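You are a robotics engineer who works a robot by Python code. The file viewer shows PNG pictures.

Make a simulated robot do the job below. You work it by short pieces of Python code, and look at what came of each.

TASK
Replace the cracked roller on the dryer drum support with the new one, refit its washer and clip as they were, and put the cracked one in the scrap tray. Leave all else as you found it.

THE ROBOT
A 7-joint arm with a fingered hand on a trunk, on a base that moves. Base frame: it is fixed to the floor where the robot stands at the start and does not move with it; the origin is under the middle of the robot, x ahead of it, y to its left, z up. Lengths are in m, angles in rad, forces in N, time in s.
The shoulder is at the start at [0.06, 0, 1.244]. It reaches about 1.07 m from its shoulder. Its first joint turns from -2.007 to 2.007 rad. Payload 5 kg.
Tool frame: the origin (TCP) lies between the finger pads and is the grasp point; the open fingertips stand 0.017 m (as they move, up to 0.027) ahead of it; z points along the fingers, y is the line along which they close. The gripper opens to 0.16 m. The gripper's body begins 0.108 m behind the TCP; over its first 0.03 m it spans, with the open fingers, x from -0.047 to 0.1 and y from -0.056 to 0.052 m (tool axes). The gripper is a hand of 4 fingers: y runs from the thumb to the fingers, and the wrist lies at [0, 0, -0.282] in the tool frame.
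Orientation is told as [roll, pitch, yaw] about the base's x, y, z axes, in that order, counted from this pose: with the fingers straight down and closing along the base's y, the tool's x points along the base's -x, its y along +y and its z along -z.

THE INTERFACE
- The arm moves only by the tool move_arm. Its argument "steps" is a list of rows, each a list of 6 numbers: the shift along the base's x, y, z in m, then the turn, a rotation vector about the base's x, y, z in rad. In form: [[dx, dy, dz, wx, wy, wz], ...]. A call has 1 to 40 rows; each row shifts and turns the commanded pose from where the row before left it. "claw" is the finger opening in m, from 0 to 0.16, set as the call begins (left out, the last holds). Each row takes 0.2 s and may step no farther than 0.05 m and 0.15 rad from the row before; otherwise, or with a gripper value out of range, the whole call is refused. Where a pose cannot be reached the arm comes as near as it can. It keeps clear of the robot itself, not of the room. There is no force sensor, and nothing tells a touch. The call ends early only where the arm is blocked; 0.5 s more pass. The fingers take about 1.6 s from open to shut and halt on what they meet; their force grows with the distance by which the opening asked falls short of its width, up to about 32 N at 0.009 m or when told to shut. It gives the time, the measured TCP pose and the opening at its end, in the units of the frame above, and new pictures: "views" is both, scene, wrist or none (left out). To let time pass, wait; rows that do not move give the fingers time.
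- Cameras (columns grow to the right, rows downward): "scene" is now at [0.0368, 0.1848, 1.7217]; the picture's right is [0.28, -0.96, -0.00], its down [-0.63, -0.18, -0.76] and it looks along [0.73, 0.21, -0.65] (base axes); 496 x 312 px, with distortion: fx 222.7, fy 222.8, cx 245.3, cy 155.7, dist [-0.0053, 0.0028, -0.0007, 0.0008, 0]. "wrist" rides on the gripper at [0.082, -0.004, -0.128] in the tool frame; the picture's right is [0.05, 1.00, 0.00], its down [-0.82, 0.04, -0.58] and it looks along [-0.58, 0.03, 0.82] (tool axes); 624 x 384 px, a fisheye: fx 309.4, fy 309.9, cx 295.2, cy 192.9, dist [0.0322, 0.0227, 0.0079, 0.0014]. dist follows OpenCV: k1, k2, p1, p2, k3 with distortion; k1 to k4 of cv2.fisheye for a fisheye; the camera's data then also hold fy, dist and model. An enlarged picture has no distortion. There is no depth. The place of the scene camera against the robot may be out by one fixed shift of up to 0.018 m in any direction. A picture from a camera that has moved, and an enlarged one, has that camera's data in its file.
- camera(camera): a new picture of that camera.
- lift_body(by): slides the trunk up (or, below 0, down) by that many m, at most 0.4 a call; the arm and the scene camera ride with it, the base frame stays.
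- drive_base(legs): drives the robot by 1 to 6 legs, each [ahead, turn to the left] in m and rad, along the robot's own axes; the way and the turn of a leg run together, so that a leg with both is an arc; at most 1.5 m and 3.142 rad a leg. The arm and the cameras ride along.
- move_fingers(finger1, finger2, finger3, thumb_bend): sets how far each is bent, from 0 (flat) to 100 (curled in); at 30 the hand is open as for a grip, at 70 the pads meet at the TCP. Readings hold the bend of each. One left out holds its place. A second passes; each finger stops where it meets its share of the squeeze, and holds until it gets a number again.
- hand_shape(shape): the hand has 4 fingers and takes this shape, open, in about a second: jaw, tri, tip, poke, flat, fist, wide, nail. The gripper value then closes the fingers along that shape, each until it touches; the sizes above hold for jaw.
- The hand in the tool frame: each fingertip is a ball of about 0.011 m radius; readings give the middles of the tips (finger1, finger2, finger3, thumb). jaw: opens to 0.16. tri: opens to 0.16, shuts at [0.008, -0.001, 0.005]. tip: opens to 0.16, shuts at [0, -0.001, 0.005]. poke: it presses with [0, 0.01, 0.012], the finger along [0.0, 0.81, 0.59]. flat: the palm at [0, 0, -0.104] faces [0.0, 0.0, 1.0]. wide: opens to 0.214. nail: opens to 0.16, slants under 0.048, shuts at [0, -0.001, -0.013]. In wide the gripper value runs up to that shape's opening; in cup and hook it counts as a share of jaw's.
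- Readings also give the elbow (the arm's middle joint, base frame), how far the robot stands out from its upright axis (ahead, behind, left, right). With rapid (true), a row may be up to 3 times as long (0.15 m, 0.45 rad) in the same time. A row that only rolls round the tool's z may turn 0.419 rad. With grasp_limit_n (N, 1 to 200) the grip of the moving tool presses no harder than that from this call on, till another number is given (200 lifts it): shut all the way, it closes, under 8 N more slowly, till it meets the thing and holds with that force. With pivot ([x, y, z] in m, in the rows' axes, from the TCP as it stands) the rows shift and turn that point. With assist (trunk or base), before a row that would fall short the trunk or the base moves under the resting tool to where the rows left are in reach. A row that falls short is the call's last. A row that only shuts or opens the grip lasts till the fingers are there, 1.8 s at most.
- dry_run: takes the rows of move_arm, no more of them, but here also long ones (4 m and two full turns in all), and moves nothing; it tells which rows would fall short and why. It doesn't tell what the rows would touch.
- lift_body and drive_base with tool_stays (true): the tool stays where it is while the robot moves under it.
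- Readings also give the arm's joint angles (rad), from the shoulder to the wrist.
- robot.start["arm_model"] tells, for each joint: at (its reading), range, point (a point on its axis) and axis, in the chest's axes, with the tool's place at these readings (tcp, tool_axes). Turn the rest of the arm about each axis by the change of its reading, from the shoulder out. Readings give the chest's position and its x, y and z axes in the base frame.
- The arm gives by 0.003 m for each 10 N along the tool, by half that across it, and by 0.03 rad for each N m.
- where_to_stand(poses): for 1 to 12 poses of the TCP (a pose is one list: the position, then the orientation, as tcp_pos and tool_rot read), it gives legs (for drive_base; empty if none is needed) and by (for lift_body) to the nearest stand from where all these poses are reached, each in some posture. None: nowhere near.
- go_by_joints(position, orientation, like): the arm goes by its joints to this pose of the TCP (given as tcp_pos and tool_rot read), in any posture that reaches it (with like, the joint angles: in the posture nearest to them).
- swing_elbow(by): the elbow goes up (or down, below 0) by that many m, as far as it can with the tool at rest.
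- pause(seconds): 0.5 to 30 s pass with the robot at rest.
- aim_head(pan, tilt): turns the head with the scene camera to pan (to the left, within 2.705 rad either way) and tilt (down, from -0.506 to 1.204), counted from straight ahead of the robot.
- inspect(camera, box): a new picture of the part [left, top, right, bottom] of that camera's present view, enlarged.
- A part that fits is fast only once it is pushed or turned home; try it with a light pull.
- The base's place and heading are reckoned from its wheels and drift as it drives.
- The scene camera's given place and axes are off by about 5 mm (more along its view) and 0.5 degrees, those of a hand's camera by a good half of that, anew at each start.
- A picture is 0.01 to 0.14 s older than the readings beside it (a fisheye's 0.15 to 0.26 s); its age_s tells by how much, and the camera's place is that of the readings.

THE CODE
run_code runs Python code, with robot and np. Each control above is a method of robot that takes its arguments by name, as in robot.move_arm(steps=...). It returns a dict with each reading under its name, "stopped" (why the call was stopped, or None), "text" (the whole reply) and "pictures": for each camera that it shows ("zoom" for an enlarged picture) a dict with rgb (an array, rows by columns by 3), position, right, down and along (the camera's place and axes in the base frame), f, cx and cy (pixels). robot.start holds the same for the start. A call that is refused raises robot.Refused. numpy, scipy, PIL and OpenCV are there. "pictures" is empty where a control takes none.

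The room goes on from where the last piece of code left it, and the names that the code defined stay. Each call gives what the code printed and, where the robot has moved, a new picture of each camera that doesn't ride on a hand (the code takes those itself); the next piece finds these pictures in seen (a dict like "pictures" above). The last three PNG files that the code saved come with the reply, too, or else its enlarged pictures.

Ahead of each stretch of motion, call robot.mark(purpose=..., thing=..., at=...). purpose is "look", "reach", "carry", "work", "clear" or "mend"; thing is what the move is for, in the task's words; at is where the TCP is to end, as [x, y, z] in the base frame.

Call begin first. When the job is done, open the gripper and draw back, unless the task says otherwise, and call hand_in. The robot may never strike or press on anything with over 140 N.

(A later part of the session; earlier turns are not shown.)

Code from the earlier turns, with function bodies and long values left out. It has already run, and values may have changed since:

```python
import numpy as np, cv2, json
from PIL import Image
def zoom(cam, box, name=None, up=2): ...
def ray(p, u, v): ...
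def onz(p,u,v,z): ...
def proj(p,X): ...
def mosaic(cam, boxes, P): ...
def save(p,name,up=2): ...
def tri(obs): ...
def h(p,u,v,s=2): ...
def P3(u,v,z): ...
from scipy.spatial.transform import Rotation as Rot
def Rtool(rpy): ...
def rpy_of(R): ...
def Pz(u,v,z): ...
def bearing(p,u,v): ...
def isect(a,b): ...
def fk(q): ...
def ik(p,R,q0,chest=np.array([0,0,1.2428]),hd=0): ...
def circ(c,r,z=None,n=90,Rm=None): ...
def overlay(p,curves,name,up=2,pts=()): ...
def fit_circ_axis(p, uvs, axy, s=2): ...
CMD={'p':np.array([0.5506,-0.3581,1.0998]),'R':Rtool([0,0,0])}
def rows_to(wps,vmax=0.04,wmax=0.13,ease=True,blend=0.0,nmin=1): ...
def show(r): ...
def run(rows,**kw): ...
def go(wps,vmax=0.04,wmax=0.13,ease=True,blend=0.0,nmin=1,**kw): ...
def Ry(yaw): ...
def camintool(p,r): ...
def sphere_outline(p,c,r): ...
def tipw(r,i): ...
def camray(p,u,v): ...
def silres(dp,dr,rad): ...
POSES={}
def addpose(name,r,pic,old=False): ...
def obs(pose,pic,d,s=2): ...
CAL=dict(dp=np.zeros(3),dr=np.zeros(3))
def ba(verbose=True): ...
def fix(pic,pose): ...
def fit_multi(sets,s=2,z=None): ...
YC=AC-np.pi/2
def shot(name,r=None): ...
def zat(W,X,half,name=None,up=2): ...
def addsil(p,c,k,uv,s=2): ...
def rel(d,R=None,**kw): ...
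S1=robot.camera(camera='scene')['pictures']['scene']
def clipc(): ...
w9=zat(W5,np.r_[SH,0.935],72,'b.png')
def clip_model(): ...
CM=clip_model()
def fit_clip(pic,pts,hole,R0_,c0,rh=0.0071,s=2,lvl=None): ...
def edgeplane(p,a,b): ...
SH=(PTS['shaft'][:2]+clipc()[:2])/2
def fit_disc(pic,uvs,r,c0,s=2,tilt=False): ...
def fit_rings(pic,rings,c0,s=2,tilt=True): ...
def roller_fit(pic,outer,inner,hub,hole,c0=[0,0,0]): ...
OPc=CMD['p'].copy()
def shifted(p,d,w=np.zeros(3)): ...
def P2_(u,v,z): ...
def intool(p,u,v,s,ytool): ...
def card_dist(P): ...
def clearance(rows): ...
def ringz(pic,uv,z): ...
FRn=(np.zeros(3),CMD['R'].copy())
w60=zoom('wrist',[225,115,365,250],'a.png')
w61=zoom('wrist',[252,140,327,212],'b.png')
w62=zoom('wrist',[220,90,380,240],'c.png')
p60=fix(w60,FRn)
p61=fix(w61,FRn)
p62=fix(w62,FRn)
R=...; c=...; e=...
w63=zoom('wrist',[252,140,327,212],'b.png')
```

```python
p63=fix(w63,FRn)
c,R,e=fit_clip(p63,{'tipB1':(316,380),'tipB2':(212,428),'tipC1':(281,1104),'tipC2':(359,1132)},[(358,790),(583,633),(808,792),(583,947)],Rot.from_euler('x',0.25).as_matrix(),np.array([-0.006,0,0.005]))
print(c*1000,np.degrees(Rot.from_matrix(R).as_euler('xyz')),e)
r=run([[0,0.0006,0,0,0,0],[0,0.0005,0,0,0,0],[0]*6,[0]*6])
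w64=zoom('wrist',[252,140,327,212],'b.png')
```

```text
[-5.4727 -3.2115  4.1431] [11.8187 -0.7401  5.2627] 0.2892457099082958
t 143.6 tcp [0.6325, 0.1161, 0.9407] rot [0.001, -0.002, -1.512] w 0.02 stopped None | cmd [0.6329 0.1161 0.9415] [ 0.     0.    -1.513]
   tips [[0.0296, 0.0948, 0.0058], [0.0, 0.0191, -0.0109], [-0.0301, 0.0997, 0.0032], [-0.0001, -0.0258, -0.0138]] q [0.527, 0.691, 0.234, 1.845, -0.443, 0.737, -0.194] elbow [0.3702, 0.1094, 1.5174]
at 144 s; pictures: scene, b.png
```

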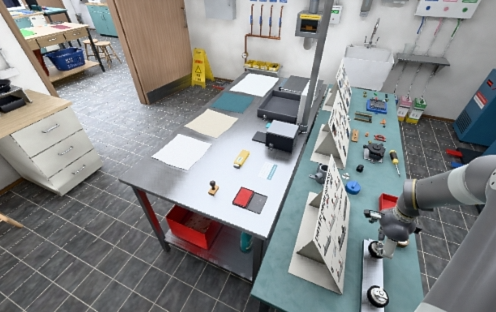

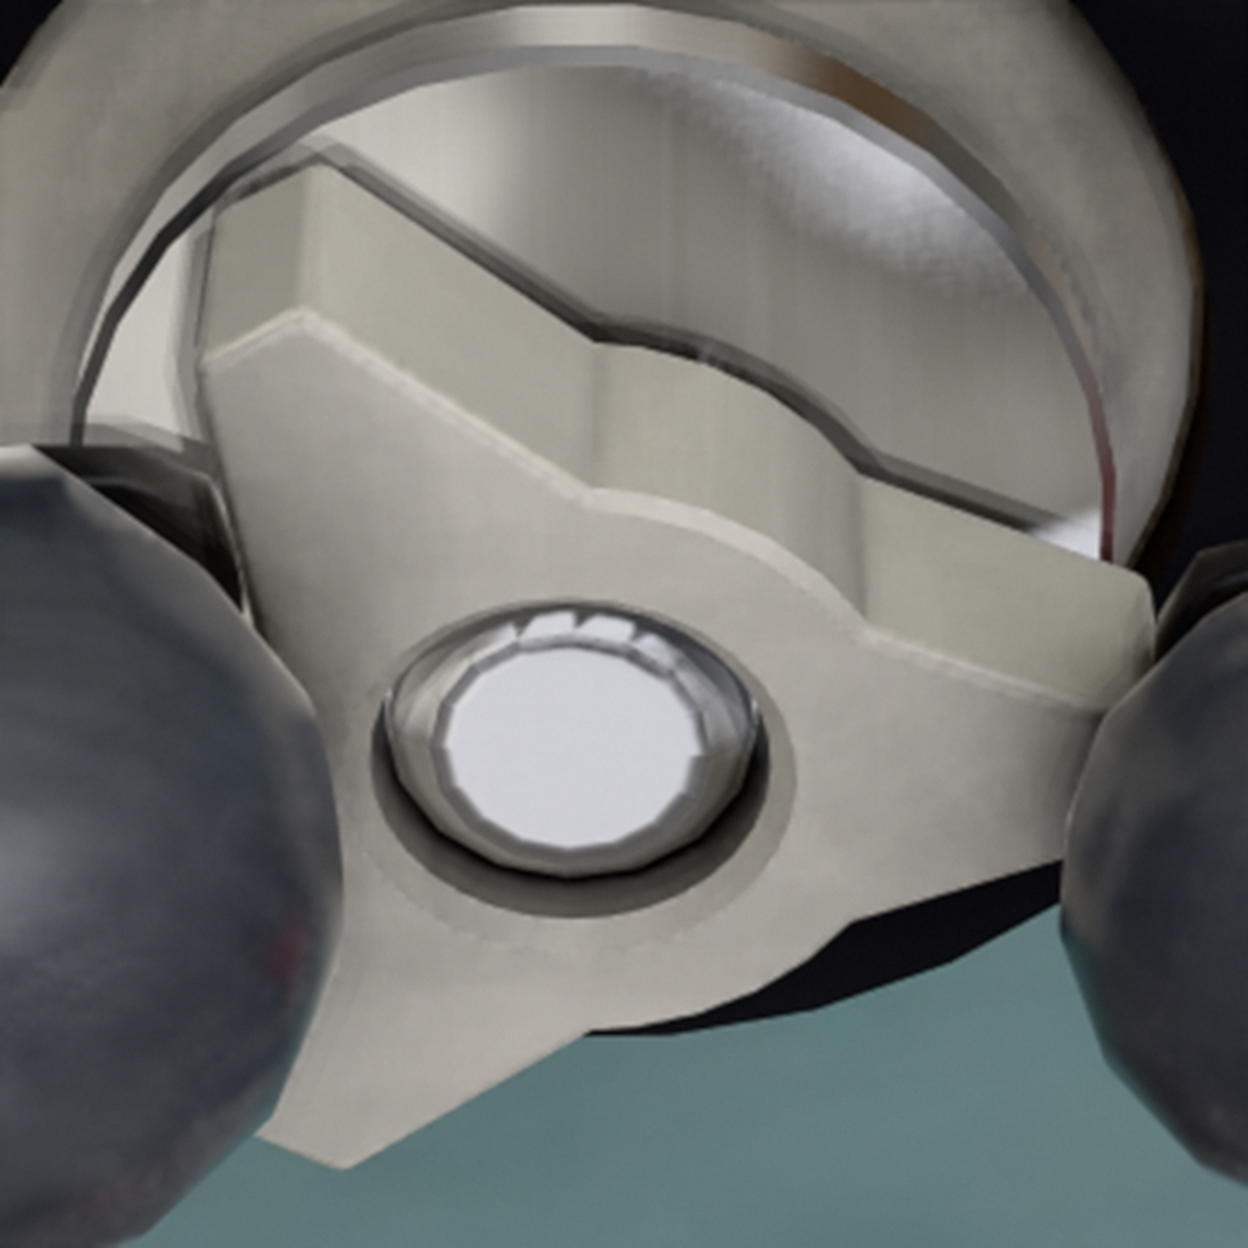

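```python
print(CMD)
import inspect as _i
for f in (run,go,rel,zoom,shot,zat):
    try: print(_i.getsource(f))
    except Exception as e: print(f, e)
z=zoom('wrist',[252,140,327,212],'c0',1)
```

```text
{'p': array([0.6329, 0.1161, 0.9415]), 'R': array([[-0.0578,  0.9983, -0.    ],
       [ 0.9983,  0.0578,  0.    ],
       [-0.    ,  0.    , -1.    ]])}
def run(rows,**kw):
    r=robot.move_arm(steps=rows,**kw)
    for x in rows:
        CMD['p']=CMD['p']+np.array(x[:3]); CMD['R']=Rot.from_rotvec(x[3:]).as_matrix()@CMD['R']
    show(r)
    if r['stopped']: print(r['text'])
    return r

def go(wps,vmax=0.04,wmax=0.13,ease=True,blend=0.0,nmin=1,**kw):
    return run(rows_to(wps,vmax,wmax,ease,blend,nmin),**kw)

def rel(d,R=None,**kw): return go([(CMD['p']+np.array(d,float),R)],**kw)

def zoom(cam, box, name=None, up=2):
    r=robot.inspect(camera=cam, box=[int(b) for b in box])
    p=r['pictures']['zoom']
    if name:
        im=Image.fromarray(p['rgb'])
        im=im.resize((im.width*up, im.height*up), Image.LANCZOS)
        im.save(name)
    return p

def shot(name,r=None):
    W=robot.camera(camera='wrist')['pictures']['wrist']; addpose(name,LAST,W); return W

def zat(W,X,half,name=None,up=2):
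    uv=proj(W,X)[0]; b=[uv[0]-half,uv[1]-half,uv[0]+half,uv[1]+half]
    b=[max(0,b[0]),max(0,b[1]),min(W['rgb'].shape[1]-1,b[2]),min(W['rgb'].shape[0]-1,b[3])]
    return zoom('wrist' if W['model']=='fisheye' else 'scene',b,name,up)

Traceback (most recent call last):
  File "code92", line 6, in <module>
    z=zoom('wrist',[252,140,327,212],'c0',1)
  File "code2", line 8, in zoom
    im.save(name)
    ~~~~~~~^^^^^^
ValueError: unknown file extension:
at 144 s; pictures: 291_zoom.png
```

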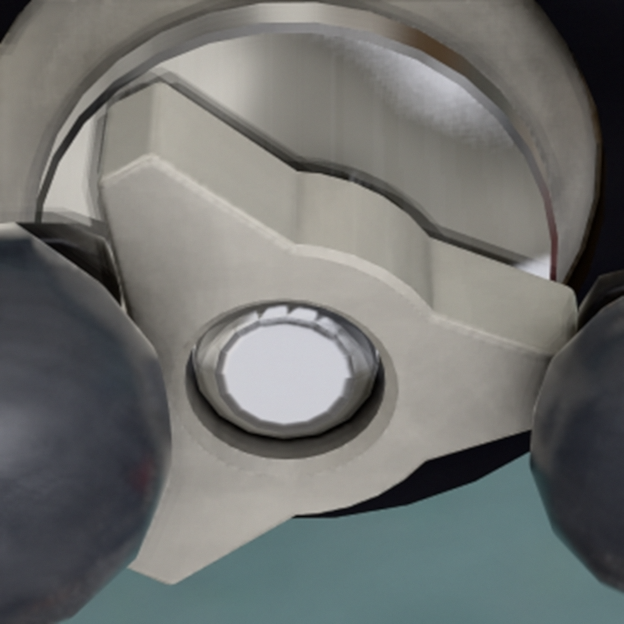

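```python
robot.mark(purpose='work',thing='press the clip home on the shaft',at=[0.6329,0.1164,0.9345])
r=run([[0,0.0002,-0.001,0,0,0],[0,0.0001,-0.002,0,0,0],[0,0,-0.002,0,0,0],[0,0,-0.001,0,0,0],[0,0,0,0,0,0]],claw=0.010,grasp_limit_n=12)
print(CMD['p'])
z=zoom('wrist',[252,140,327,212],'c0.png',1)
z=zoom('wrist',[220,90,380,240],'c1.png',1)
```

```text
t 144.7 tcp [0.6328, 0.1159, 0.9383] rot [0.001, -0.003, -1.512] w 0.0187 stopped None | cmd [0.6329 0.1164 0.9355] [ 0.     0.    -1.513]
   tips [[0.0299, 0.0947, 0.004], [0.0, 0.0191, -0.0109], [-0.0292, 0.0984, 0.0029], [0.0006, -0.0252, -0.013]] q [0.524, 0.698, 0.229, 1.845, -0.445, 0.726, -0.188] elbow [0.3683, 0.1124, 1.5174]
[0.6329 0.1164 0.9355]
at 145 s; pictures: scene, c0.png, c1.png
```

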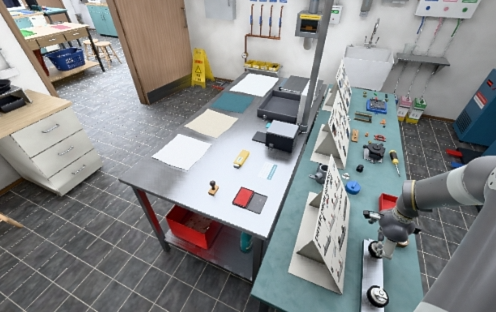

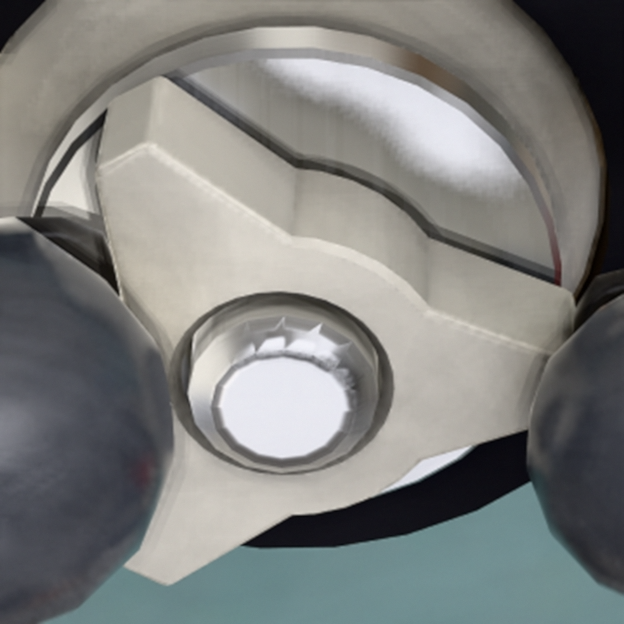

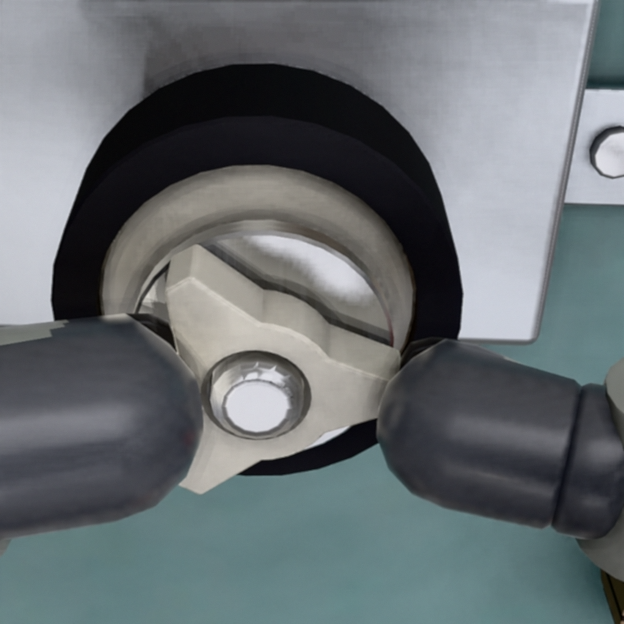

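```python
names=['w3','w4','w5','w6','w7','w8','w9','w10','w11','w12','w13','w14']
ims=[]
from PIL import ImageDraw
sheet=Image.new('RGB',(4*400,3*400))
for i,n in enumerate(names):
    im=Image.fromarray(globals()[n]['rgb']); im.thumbnail((400,400)); d=ImageDraw.Draw(im); d.text((4,4),n+' '+str(np.round(globals()[n]['position'],3)),fill=(255,0,0))
    sheet.paste(im,((i%4)*400,(i//4)*400))
sheet.save('a.png')
print(CM)
```

```text
{'tipA1': array([ 0.0188, -0.0018,  0.    ]), 'tipA2': array([0.0188, 0.0018, 0.    ]), 'tipB1': array([-0.0078,  0.0172,  0.    ]), 'tipB2': array([-0.011 ,  0.0154,  0.    ]), 'tipC1': array([-0.011 , -0.0154,  0.    ]), 'tipC2': array([-0.0078, -0.0172,  0.    ])}
at 145 s; pictures: a.png
```

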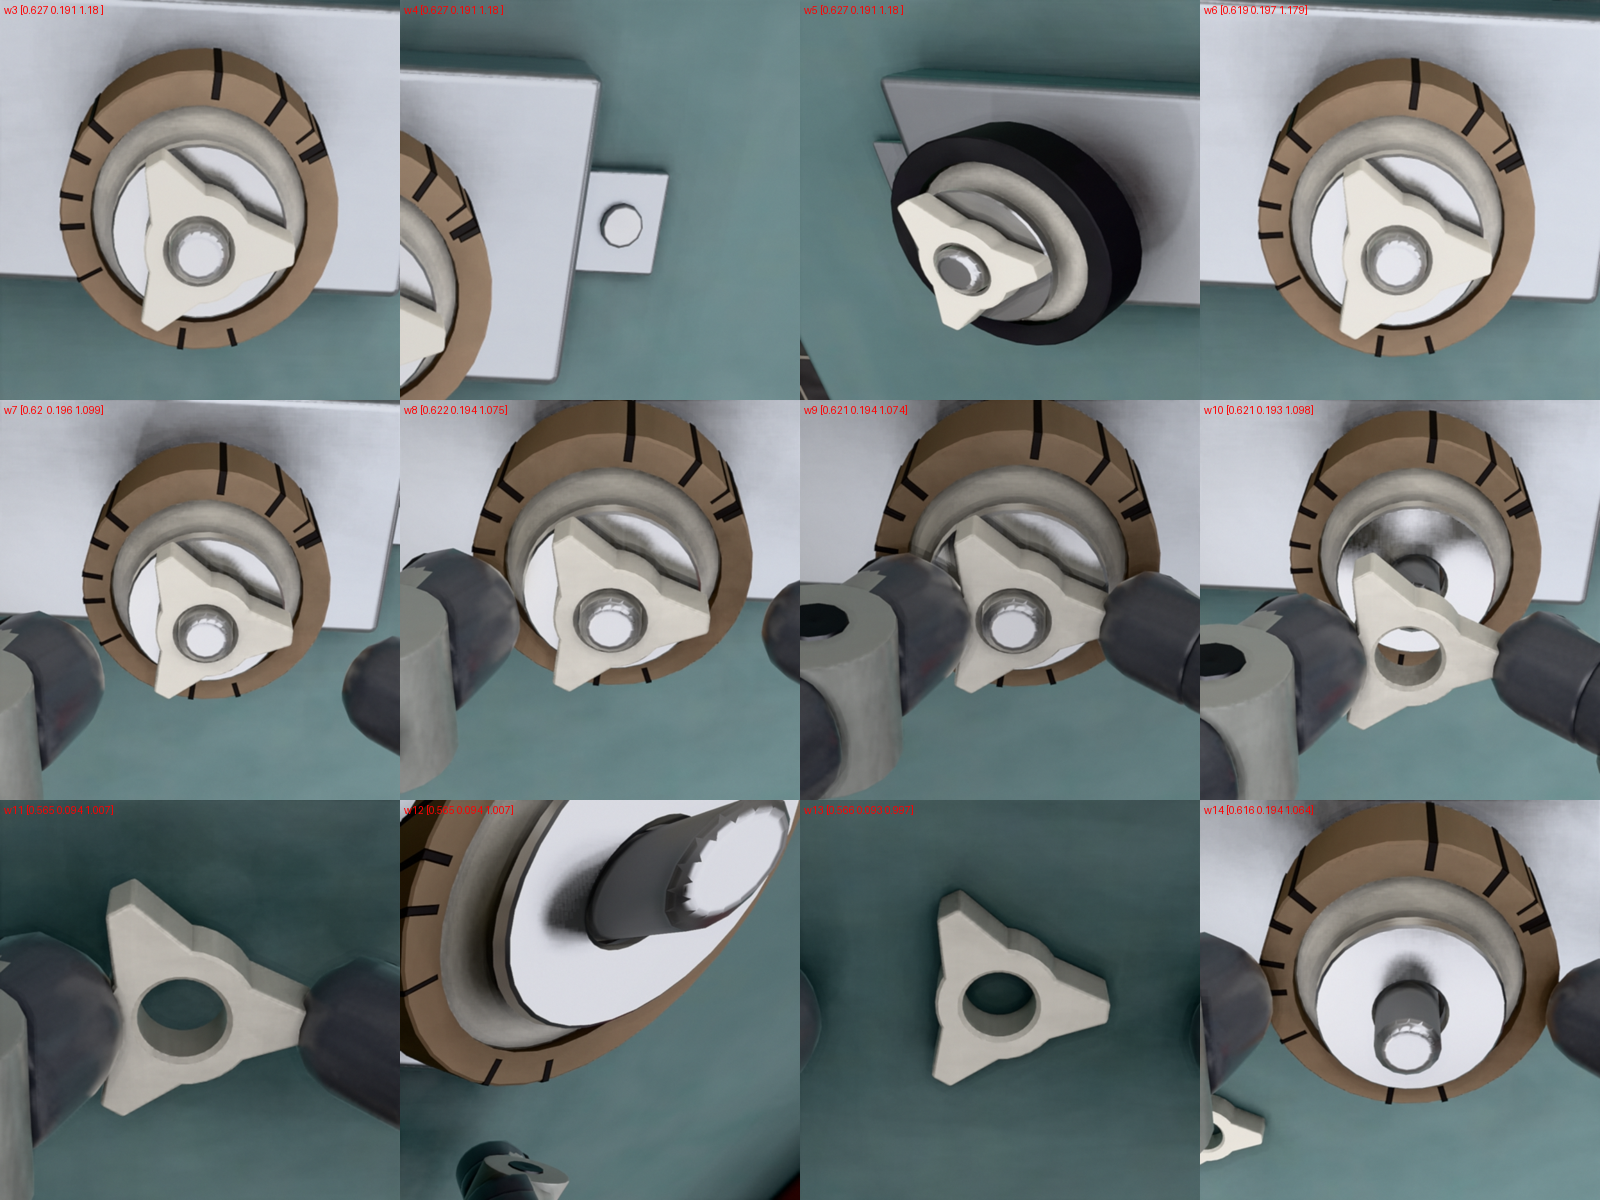

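```python
W33=shot('c33')
w65=zoom('wrist',[220,90,380,240])
print(w9['position'],w9['f'],w9['rgb'].shape,w65['position'],w65['f'],w65['rgb'].shape)
def recenter(pic,X,half_m=0.03,N=700):
    # pinhole re-render looking at X
    import cv2
    o=np.array(pic['position']); a=X-o; dist=np.linalg.norm(a); a/=dist
    rt=np.array([1.,0,0]); rt-=a*(rt@a); rt/=np.linalg.norm(rt); dn=np.cross(a,rt)
    g=(np.arange(N)-N/2+0.5)/(N/2)*half_m
    U,V=np.meshgrid(g,g); P=X+U[...,None]*rt+V[...,None]*dn-o
    zc=P@np.array(pic['along']); u=pic['f']*(P@np.array(pic['right']))/zc+pic['cx']; v=pic['f']*(P@np.array(pic['down']))/zc+pic['cy']
    return cv2.remap(pic['rgb'],u.astype('f4'),v.astype('f4'),cv2.INTER_CUBIC)
X=np.array([0.6268,0.1127,0.936])
Image.fromarray(np.hstack([recenter(w9,X),recenter(w65,X)])).save('a.png')
```

```text
c33 reading [0.6328 0.1159 0.9383] [ 0.001 -0.003 -1.512] from cam [0.6322 0.1143 0.937 ] [-0.0001 -0.0017 -1.5128]
[0.6213 0.1937 1.0736] 1276.7 (624, 624, 3) [0.6235 0.1962 1.0659] 1143.0 (624, 624, 3)
at 145 s; pictures: a.png
```

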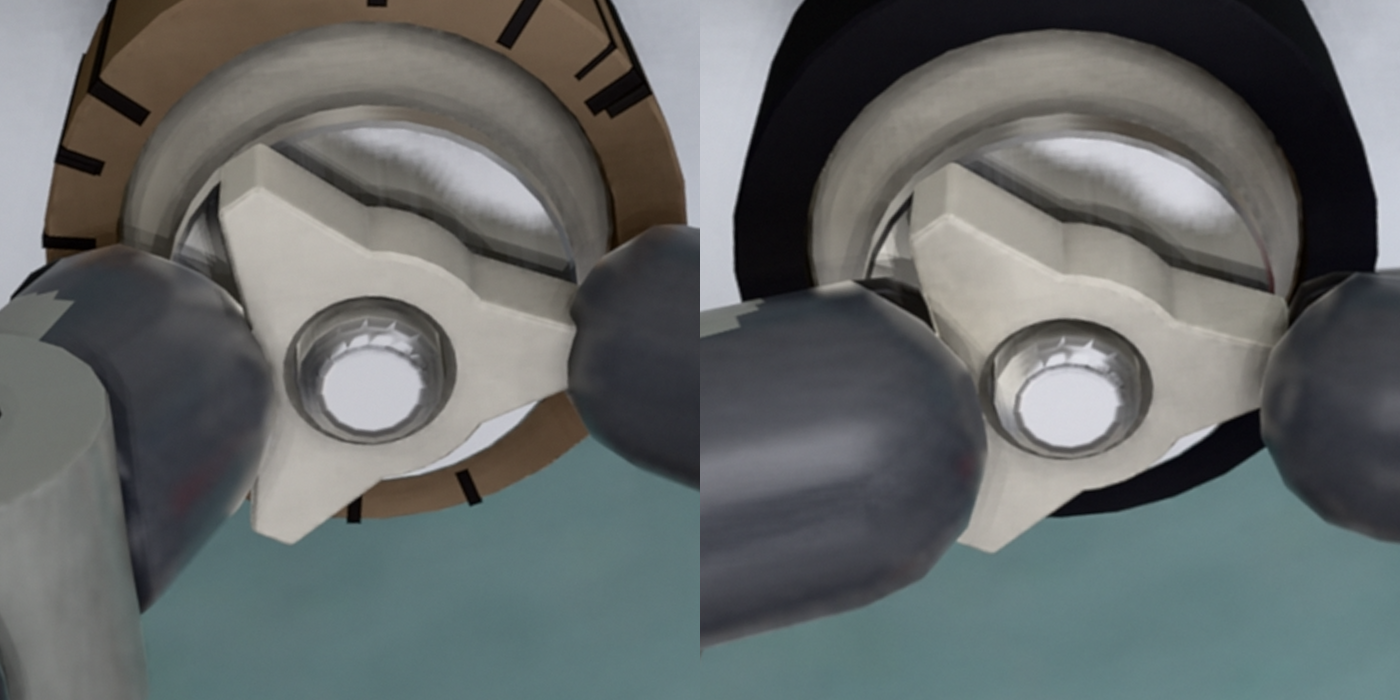

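```python
r=run([[0,0,-0.001,0,0,0],[0,0,-0.001,0,0,0],[0,0,-0.001,0,0,0],[0,0,0,0,0,0]],grasp_limit_n=15)
W34=shot('c34')
w66=zoom('wrist',[220,90,380,240])
Image.fromarray(np.hstack([recenter(w65,X),recenter(w66,X)])).save('a.png')
z=zoom('wrist',[252,140,327,212],'c0.png',1)
```

```text
t 145.6 tcp [0.6328, 0.1159, 0.9379] rot [0.001, -0.003, -1.512] w 0.0196 stopped None | cmd [0.6329 0.1164 0.9325] [ 0.     0.    -1.513]
   tips [[0.0299, 0.0947, 0.004], [-0.0008, 0.019, -0.0127], [-0.0296, 0.0955, 0.0051], [-0.0002, -0.0265, -0.014]] q [0.522, 0.702, 0.229, 1.841, -0.445, 0.728, -0.188] elbow [0.369, 0.1104, 1.5141]
c34 reading [0.6328 0.1159 0.9379] [ 0.001 -0.003 -1.512] from cam [0.6322 0.1143 0.9367] [-0.0003 -0.0021 -1.5126]
at 146 s; pictures: scene, a.png, c0.png
```

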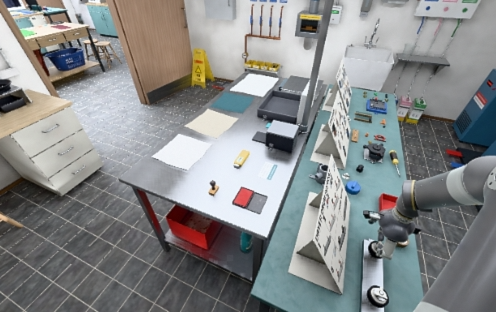

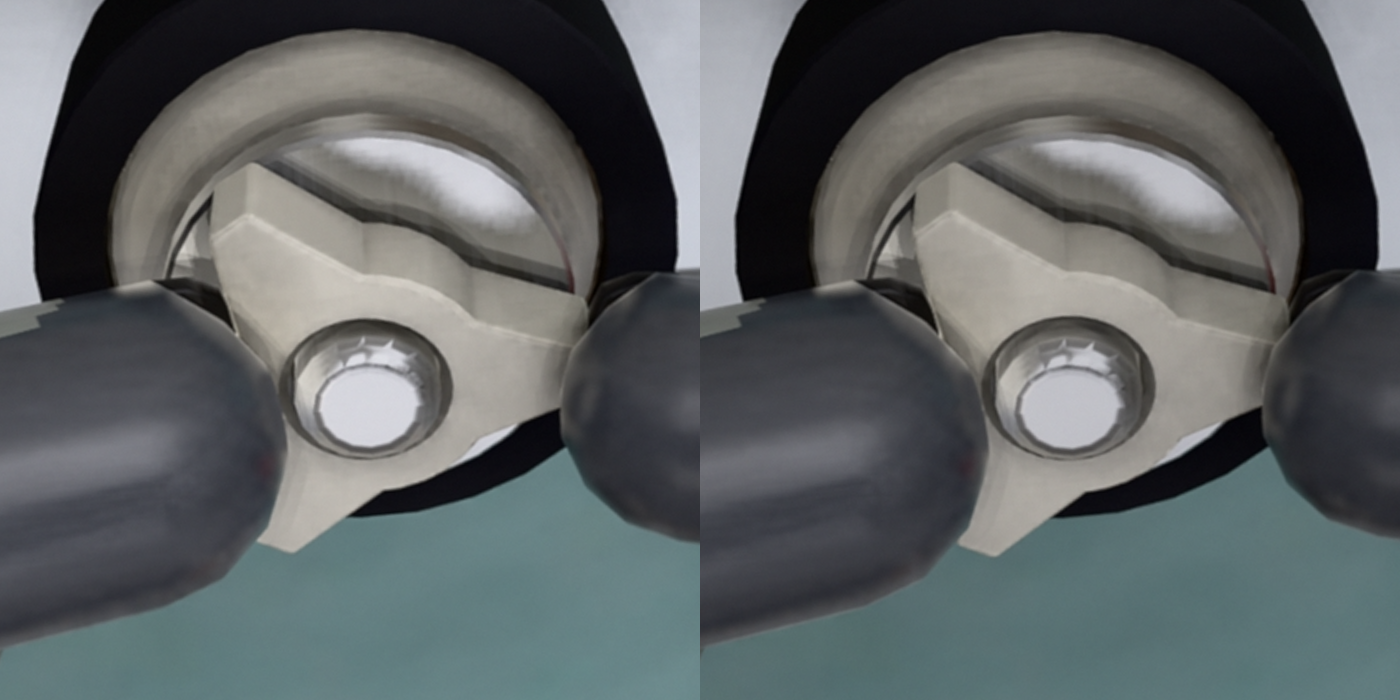

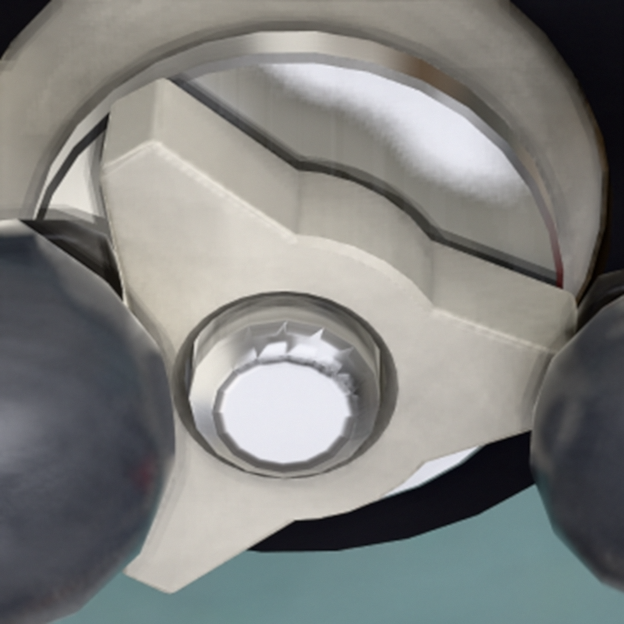

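```python
w67=z
p67=fix(w67,(POSES['c34']['p'],POSES['c34']['R']))
R0_=Rot.from_euler('z',4,degrees=True).as_matrix()
pts={'tipB1':(158,141),'tipB2':(103,168),'tipC2':(170,594)}
hole=[(175,385),(398,385),(285,292),(205,322),(365,322),(205,448),(368,448)]
c,Rc_,e=fit_clip(p67,pts,hole,R0_,np.array([0.6268,0.1127,0.9393]),s=1)
print(c*1000,np.degrees(Rc_[:2,2]),Rot.from_matrix(Rc_).as_euler('xyz',degrees=True),e)
# shaft top flat
top=[(218,412),(350,412),(284,360),(284,464),(237,375),(331,375),(237,449),(331,449)]
P=np.array([onz(p67,u,v,0.9421) for u,v in top]); print(P.mean(0)*1000,np.linalg.norm(P-P.mean(0),axis=1)*1000)
Image.fromarray(w9['rgb'][200:620,150:570]).resize((1260,1260),Image.LANCZOS).save('a.png')
print(list(POSES.keys()), list(CAL['ps'].keys()))
```

```text
[626.5501 113.0447 942.076 ] [-1.0776 -0.0187] [-0.0695 -1.0756  4.6913] 0.14494111310845662
[626.5802 111.1143 942.1   ] [4.2325 4.2336 4.0088 4.0712 4.1048 4.1771 4.226  4.153 ]
['P0', 'P1', 'P2', 'P3', 'P4', 'P6', 'P7', 'P9', 'P15', 'P16', 'P17', 'P23', 'P26', 'P27', 'P28', 'P29', 'P30', 'P31', 'P32', 'c33', 'c34'] ['P0', 'P1', 'P2', 'P3', 'P4', 'P6', 'P7', 'P9', 'P15', 'P16', 'P17', 'P23']
at 146 s; pictures: a.png
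```

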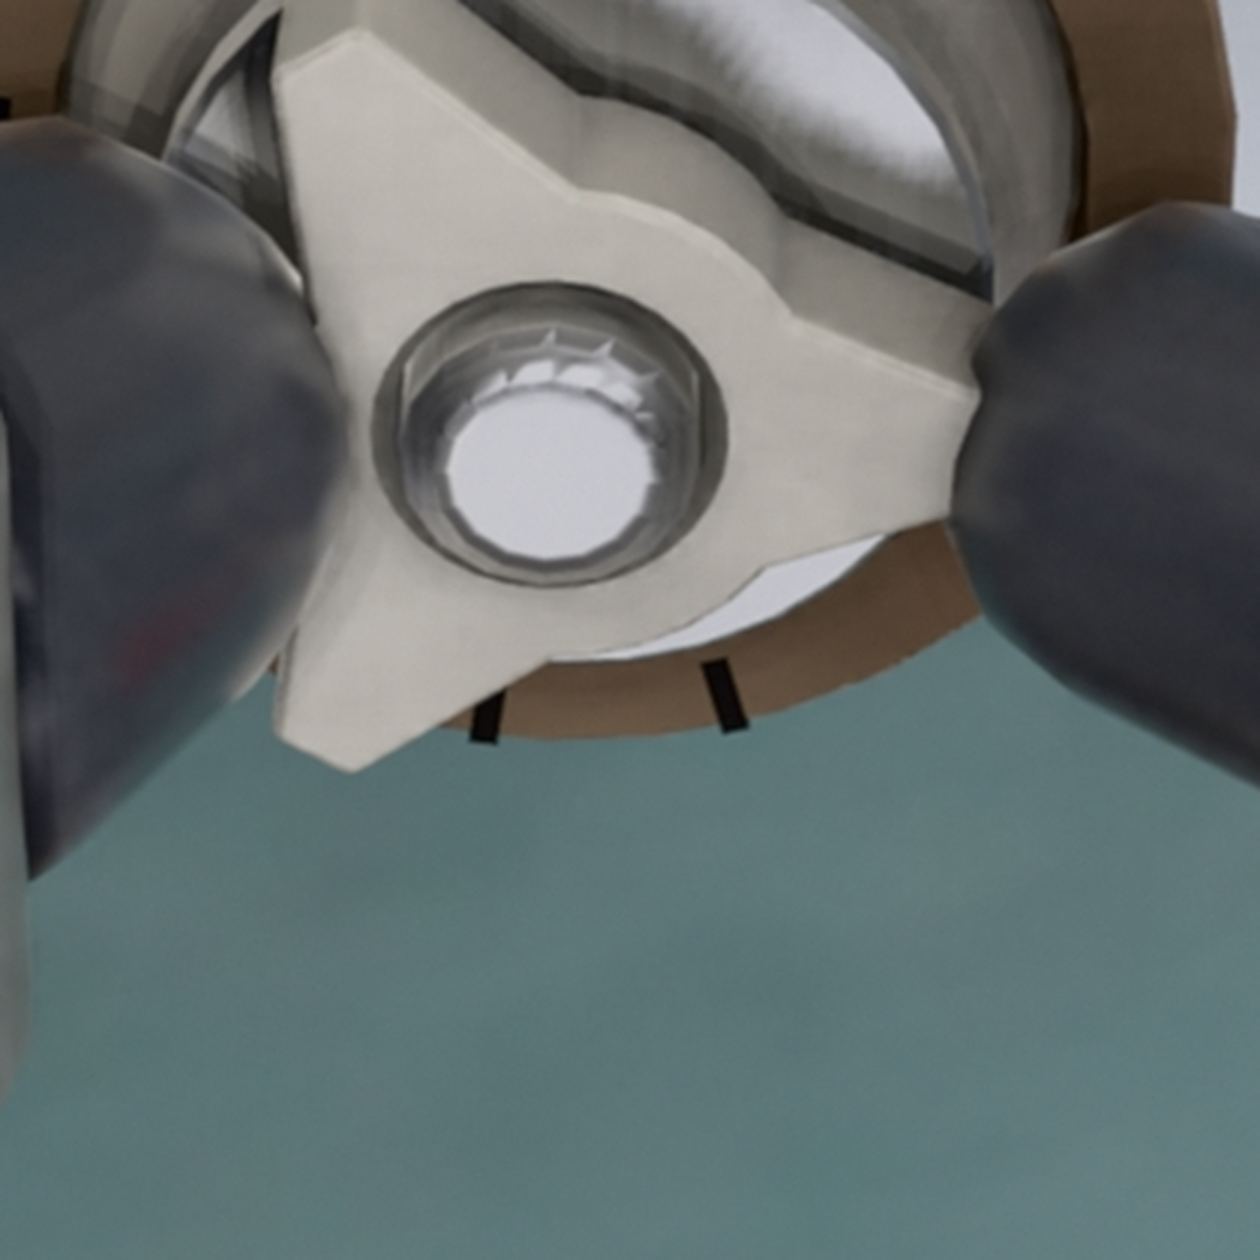

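```python
robot.mark(purpose='work',thing='try the clip with a light pull',at=[0.6329,0.1161,0.9394])
r=run([[0,-0.0002,0.003,0,0,0],[0,-0.0001,0.0025,0,0,0],[0,0,0.0014,0,0,0],[0,0,0,0,0,0],[0,0,0,0,0,0]])
W35=shot('c35')
w68=zoom('wrist',[252,140,327,212])
Image.fromarray(np.hstack([w67['rgb'],w68['rgb']])).save('a.png')
```

```text
t 146.7 tcp [0.6338, 0.1157, 0.9383] rot [0.001, -0.002, -1.51] w 0.0174 stopped None | cmd [0.6329 0.1161 0.9394] [ 0.     0.    -1.513]
   tips [[0.0299, 0.0947, 0.004], [0.0003, 0.0188, -0.0115], [-0.0296, 0.0955, 0.0051], [0.0002, -0.0257, -0.0128]] q [0.524, 0.696, 0.23, 1.843, -0.443, 0.731, -0.194] elbow [0.3703, 0.1126, 1.5154]
c35 reading [0.6338 0.1157 0.9383] [ 0.001 -0.002 -1.51 ] from cam [0.6319 0.1146 0.9374] [-0.001   0.0005 -1.512 ]
at 147 s; pictures: scene, a.png
```

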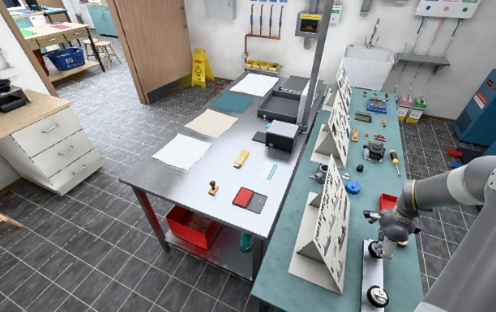

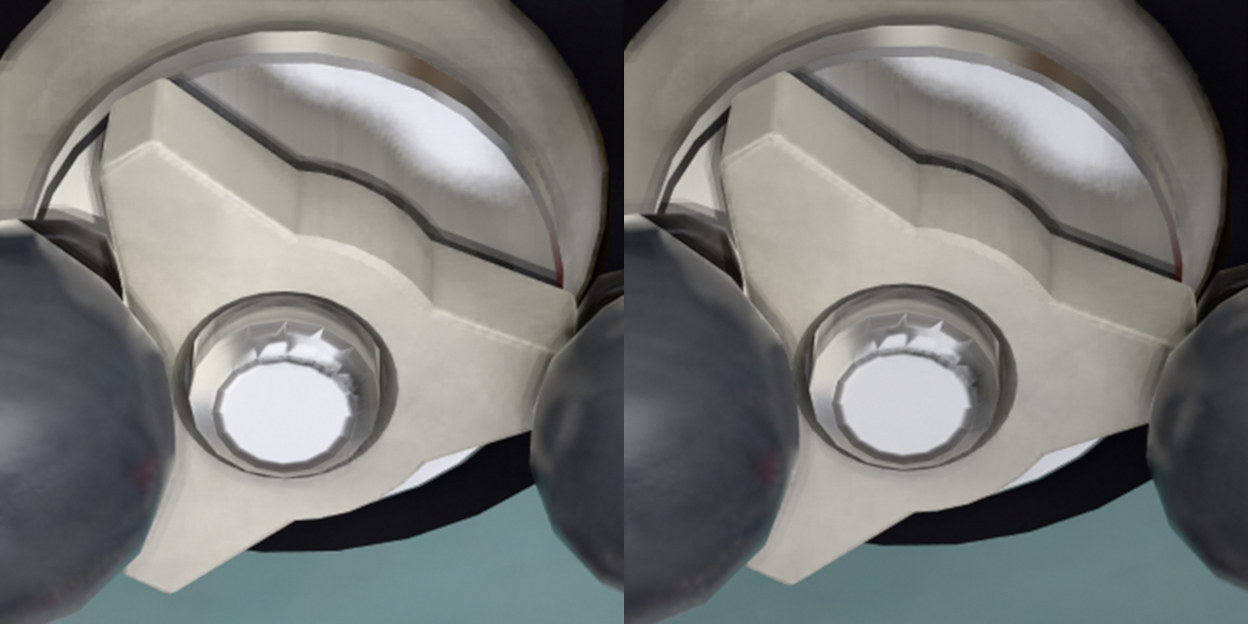

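```python
print(OPc)
robot.mark(purpose='clear',thing='clip',at=[0.6329,0.1161,0.965])
r=run([[0,0,-0.0008,0,0,0],[0,0,0,0,0,0],[0,0,0,0,0,0]],claw=0.040)
w69=zoom('wrist',[252,140,327,212],'c0.png',1)
```

```text
[0.749 0.02  0.876]
t 148.3 tcp [0.6328, 0.1161, 0.9407] rot [0.002, -0.001, -1.514] w 0.0392 stopped None | cmd [0.6329 0.1161 0.9386] [ 0.     0.    -1.513]
   tips [[0.0303, 0.1241, -0.0138], [-0.0001, 0.0294, -0.0111], [-0.0299, 0.1245, -0.0132], [0.0001, -0.0331, -0.0136]] q [0.525, 0.695, 0.23, 1.841, -0.443, 0.733, -0.194] elbow [0.3693, 0.1124, 1.5163]
at 148 s; pictures: scene, c0.png
```

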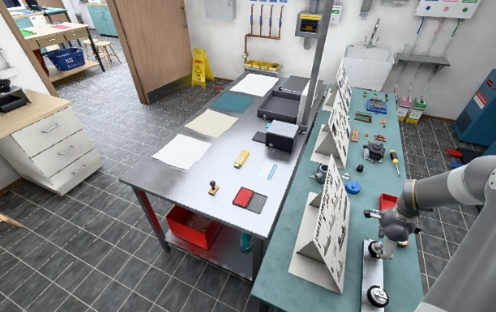

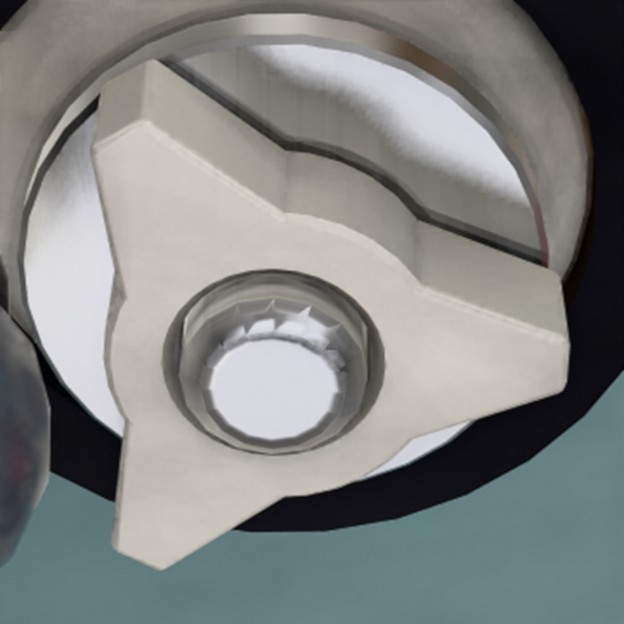

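```python
robot.mark(purpose='reach',thing='cracked roller',at=[0.749,0.020,0.876])
p0=CMD['p'].copy()
rows=rows_to([(p0+np.array([0,0,0.034]),None),(np.array([0.749,0.020,0.955]),Ry(YC))],vmax=0.035,blend=0.012)
print(np.round(np.cumsum(np.array(rows)[:,:3],0)+p0,4))
print(clearance(rows))
r=run(rows+[[0]*6])
W36=shot('c36')
w70=zat(W36,np.array([0.6268,0.1127,0.92]),45,'a.png',1)
w71=zat(W36,np.array([0.747,0.021,0.87]),70,'b.png',1)
Image.fromarray(W36['rgb']).resize((1248,768),Image.LANCZOS).save('c.png')
```

```text
[[0.6329 0.1161 0.9531]
 [0.6429 0.1078 0.9711]
 [0.6676 0.0874 0.9673]
 [0.6923 0.067  0.9636]
 [0.7169 0.0465 0.9599]
 [0.7379 0.0292 0.9567]
 [0.749  0.02   0.955 ]]
[np.float64(0.07), np.float64(0.08), np.float64(0.097), np.float64(0.114), np.float64(0.132), np.float64(0.149), np.float64(0.162)]
t 150.3 tcp [0.7495, 0.0219, 0.9554] rot [0.0, -0.001, -1.502] w 0.0392 stopped None | cmd [0.749 0.02  0.955] [ 0.      0.     -1.5027]
   tips [[0.0298, 0.1236, -0.0151], [-0.0001, 0.0294, -0.0111], [-0.0298, 0.125, -0.0158], [0.0001, -0.0331, -0.0136]] q [0.583, 0.935, 0.213, 1.3, -0.506, 1.087, -0.494] elbow [0.4148, 0.0764, 1.4459]
c36 reading [0.7495 0.0219 0.9554] [-0.    -0.001 -1.502] from cam [0.7511 0.0214 0.9549] [ 0.0004  0.0016 -1.5039]
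at 150 s; pictures: scene, a.png, b.png, c.png
```

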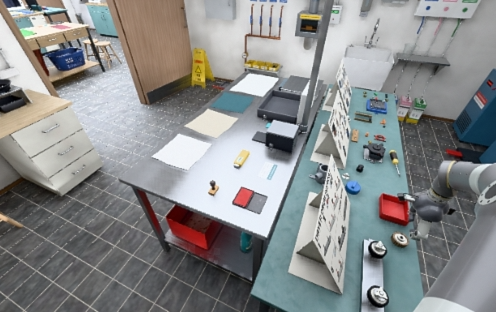

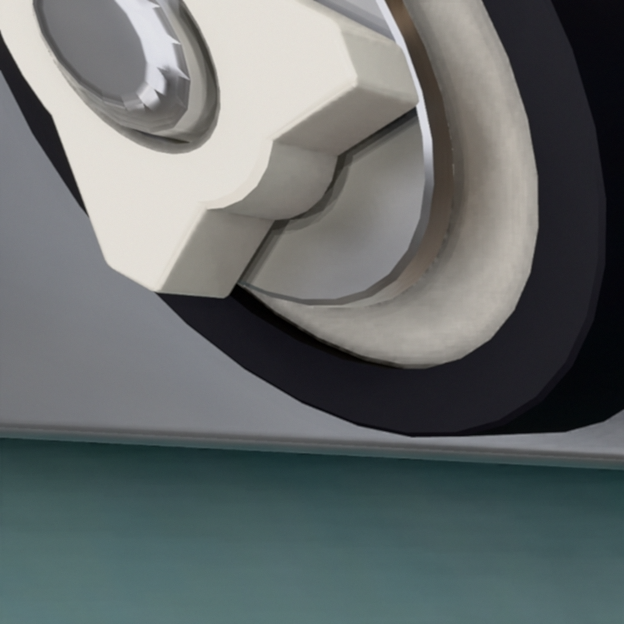

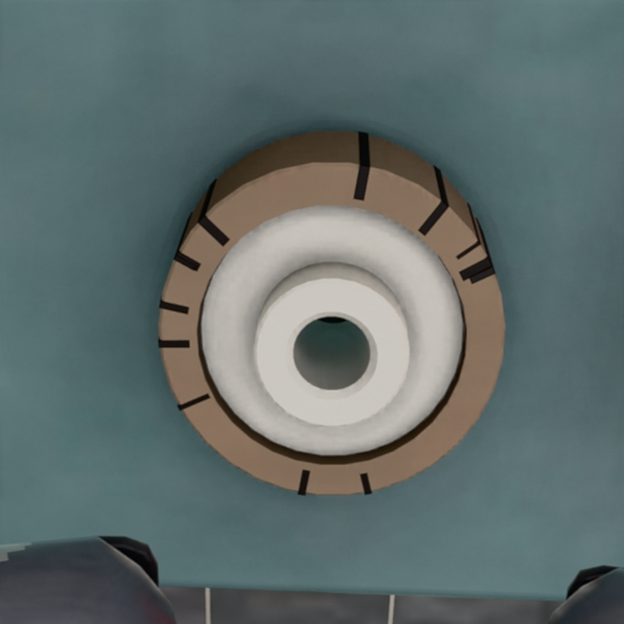

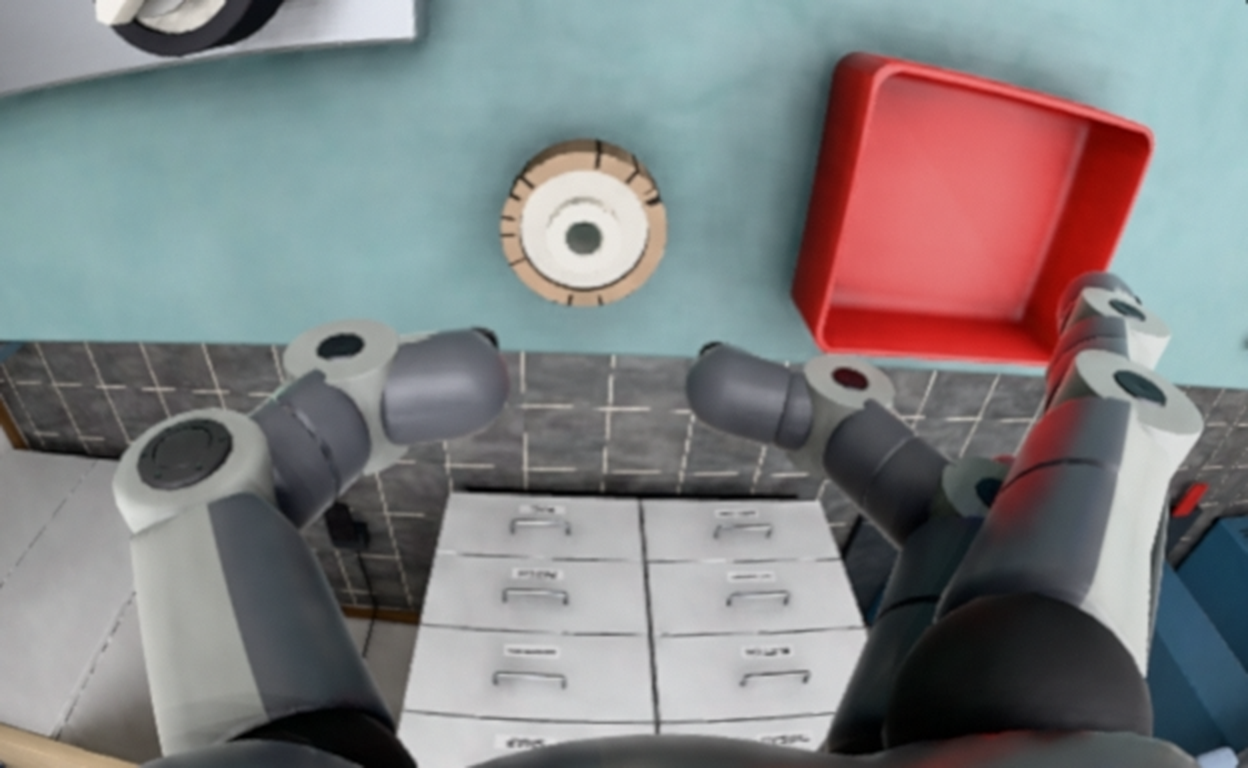

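```python
ps=(POSES['c36']['p'],POSES['c36']['R'])
p71=fix(w71,ps)
print(fit_rings(p71,[([(159,330),(505,330),(332,495),(332,161),(205,440),(460,440),(212,207),(452,207)],0.0295,0),([(256,352),(409,352),(332,277),(332,425)],0.0125,0.006)],np.array([0.747,0.021,0.8765]),s=1,tilt=False))
print(onz(p71,332,352,0.8826))
w72=zoom('wrist',[385,15,590,195],'a.png',2)
for tilt in (0.12,0.15,0.18,0.21):
    Rt=Rot.from_rotvec(np.array([np.sin(0.0),-1,0])*tilt).as_matrix()@Ry(YC)
    d=np.array([0.905,0.05,0.89])-CMD['p']; w=Rot.from_matrix(Rt@CMD['R'].T).as_rotvec()
    rr=robot.dry_run(steps=[list(np.r_[d,w]/5)]*5)
    print(tilt,rr['text'][:400])
```

```text
(array([746.2838,  23.1645, 876.7461]), array([0.0001, 0.0001]), np.float64(0.41))
[0.7462 0.0234 0.8826]
0.12 every row is in reach
fingertips at the last pose, as now bent (base frame): [[1.024, 0.088, 0.92], [0.933, 0.052, 0.906], [1.029, 0.028, 0.921], [0.871, 0.048, 0.9]]
0.15 every row is in reach
fingertips at the last pose, as now bent (base frame): [[1.023, 0.088, 0.924], [0.933, 0.052, 0.907], [1.028, 0.028, 0.925], [0.87, 0.048, 0.899]]
0.18 every row is in reach
fingertips at the last pose, as now bent (base frame): [[1.022, 0.088, 0.927], [0.932, 0.052, 0.908], [1.027, 0.028, 0.928], [0.87, 0.048, 0.898]]
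0.21 every row is in reach
fingertips at the last pose, as now bent (base frame): [[1.021, 0.088, 0.931], [0.932, 0.052, 0.909], [1.026, 0.028, 0.932], [0.87, 0.048, 0.897]]
at 150 s; pictures: scene, a.png
```

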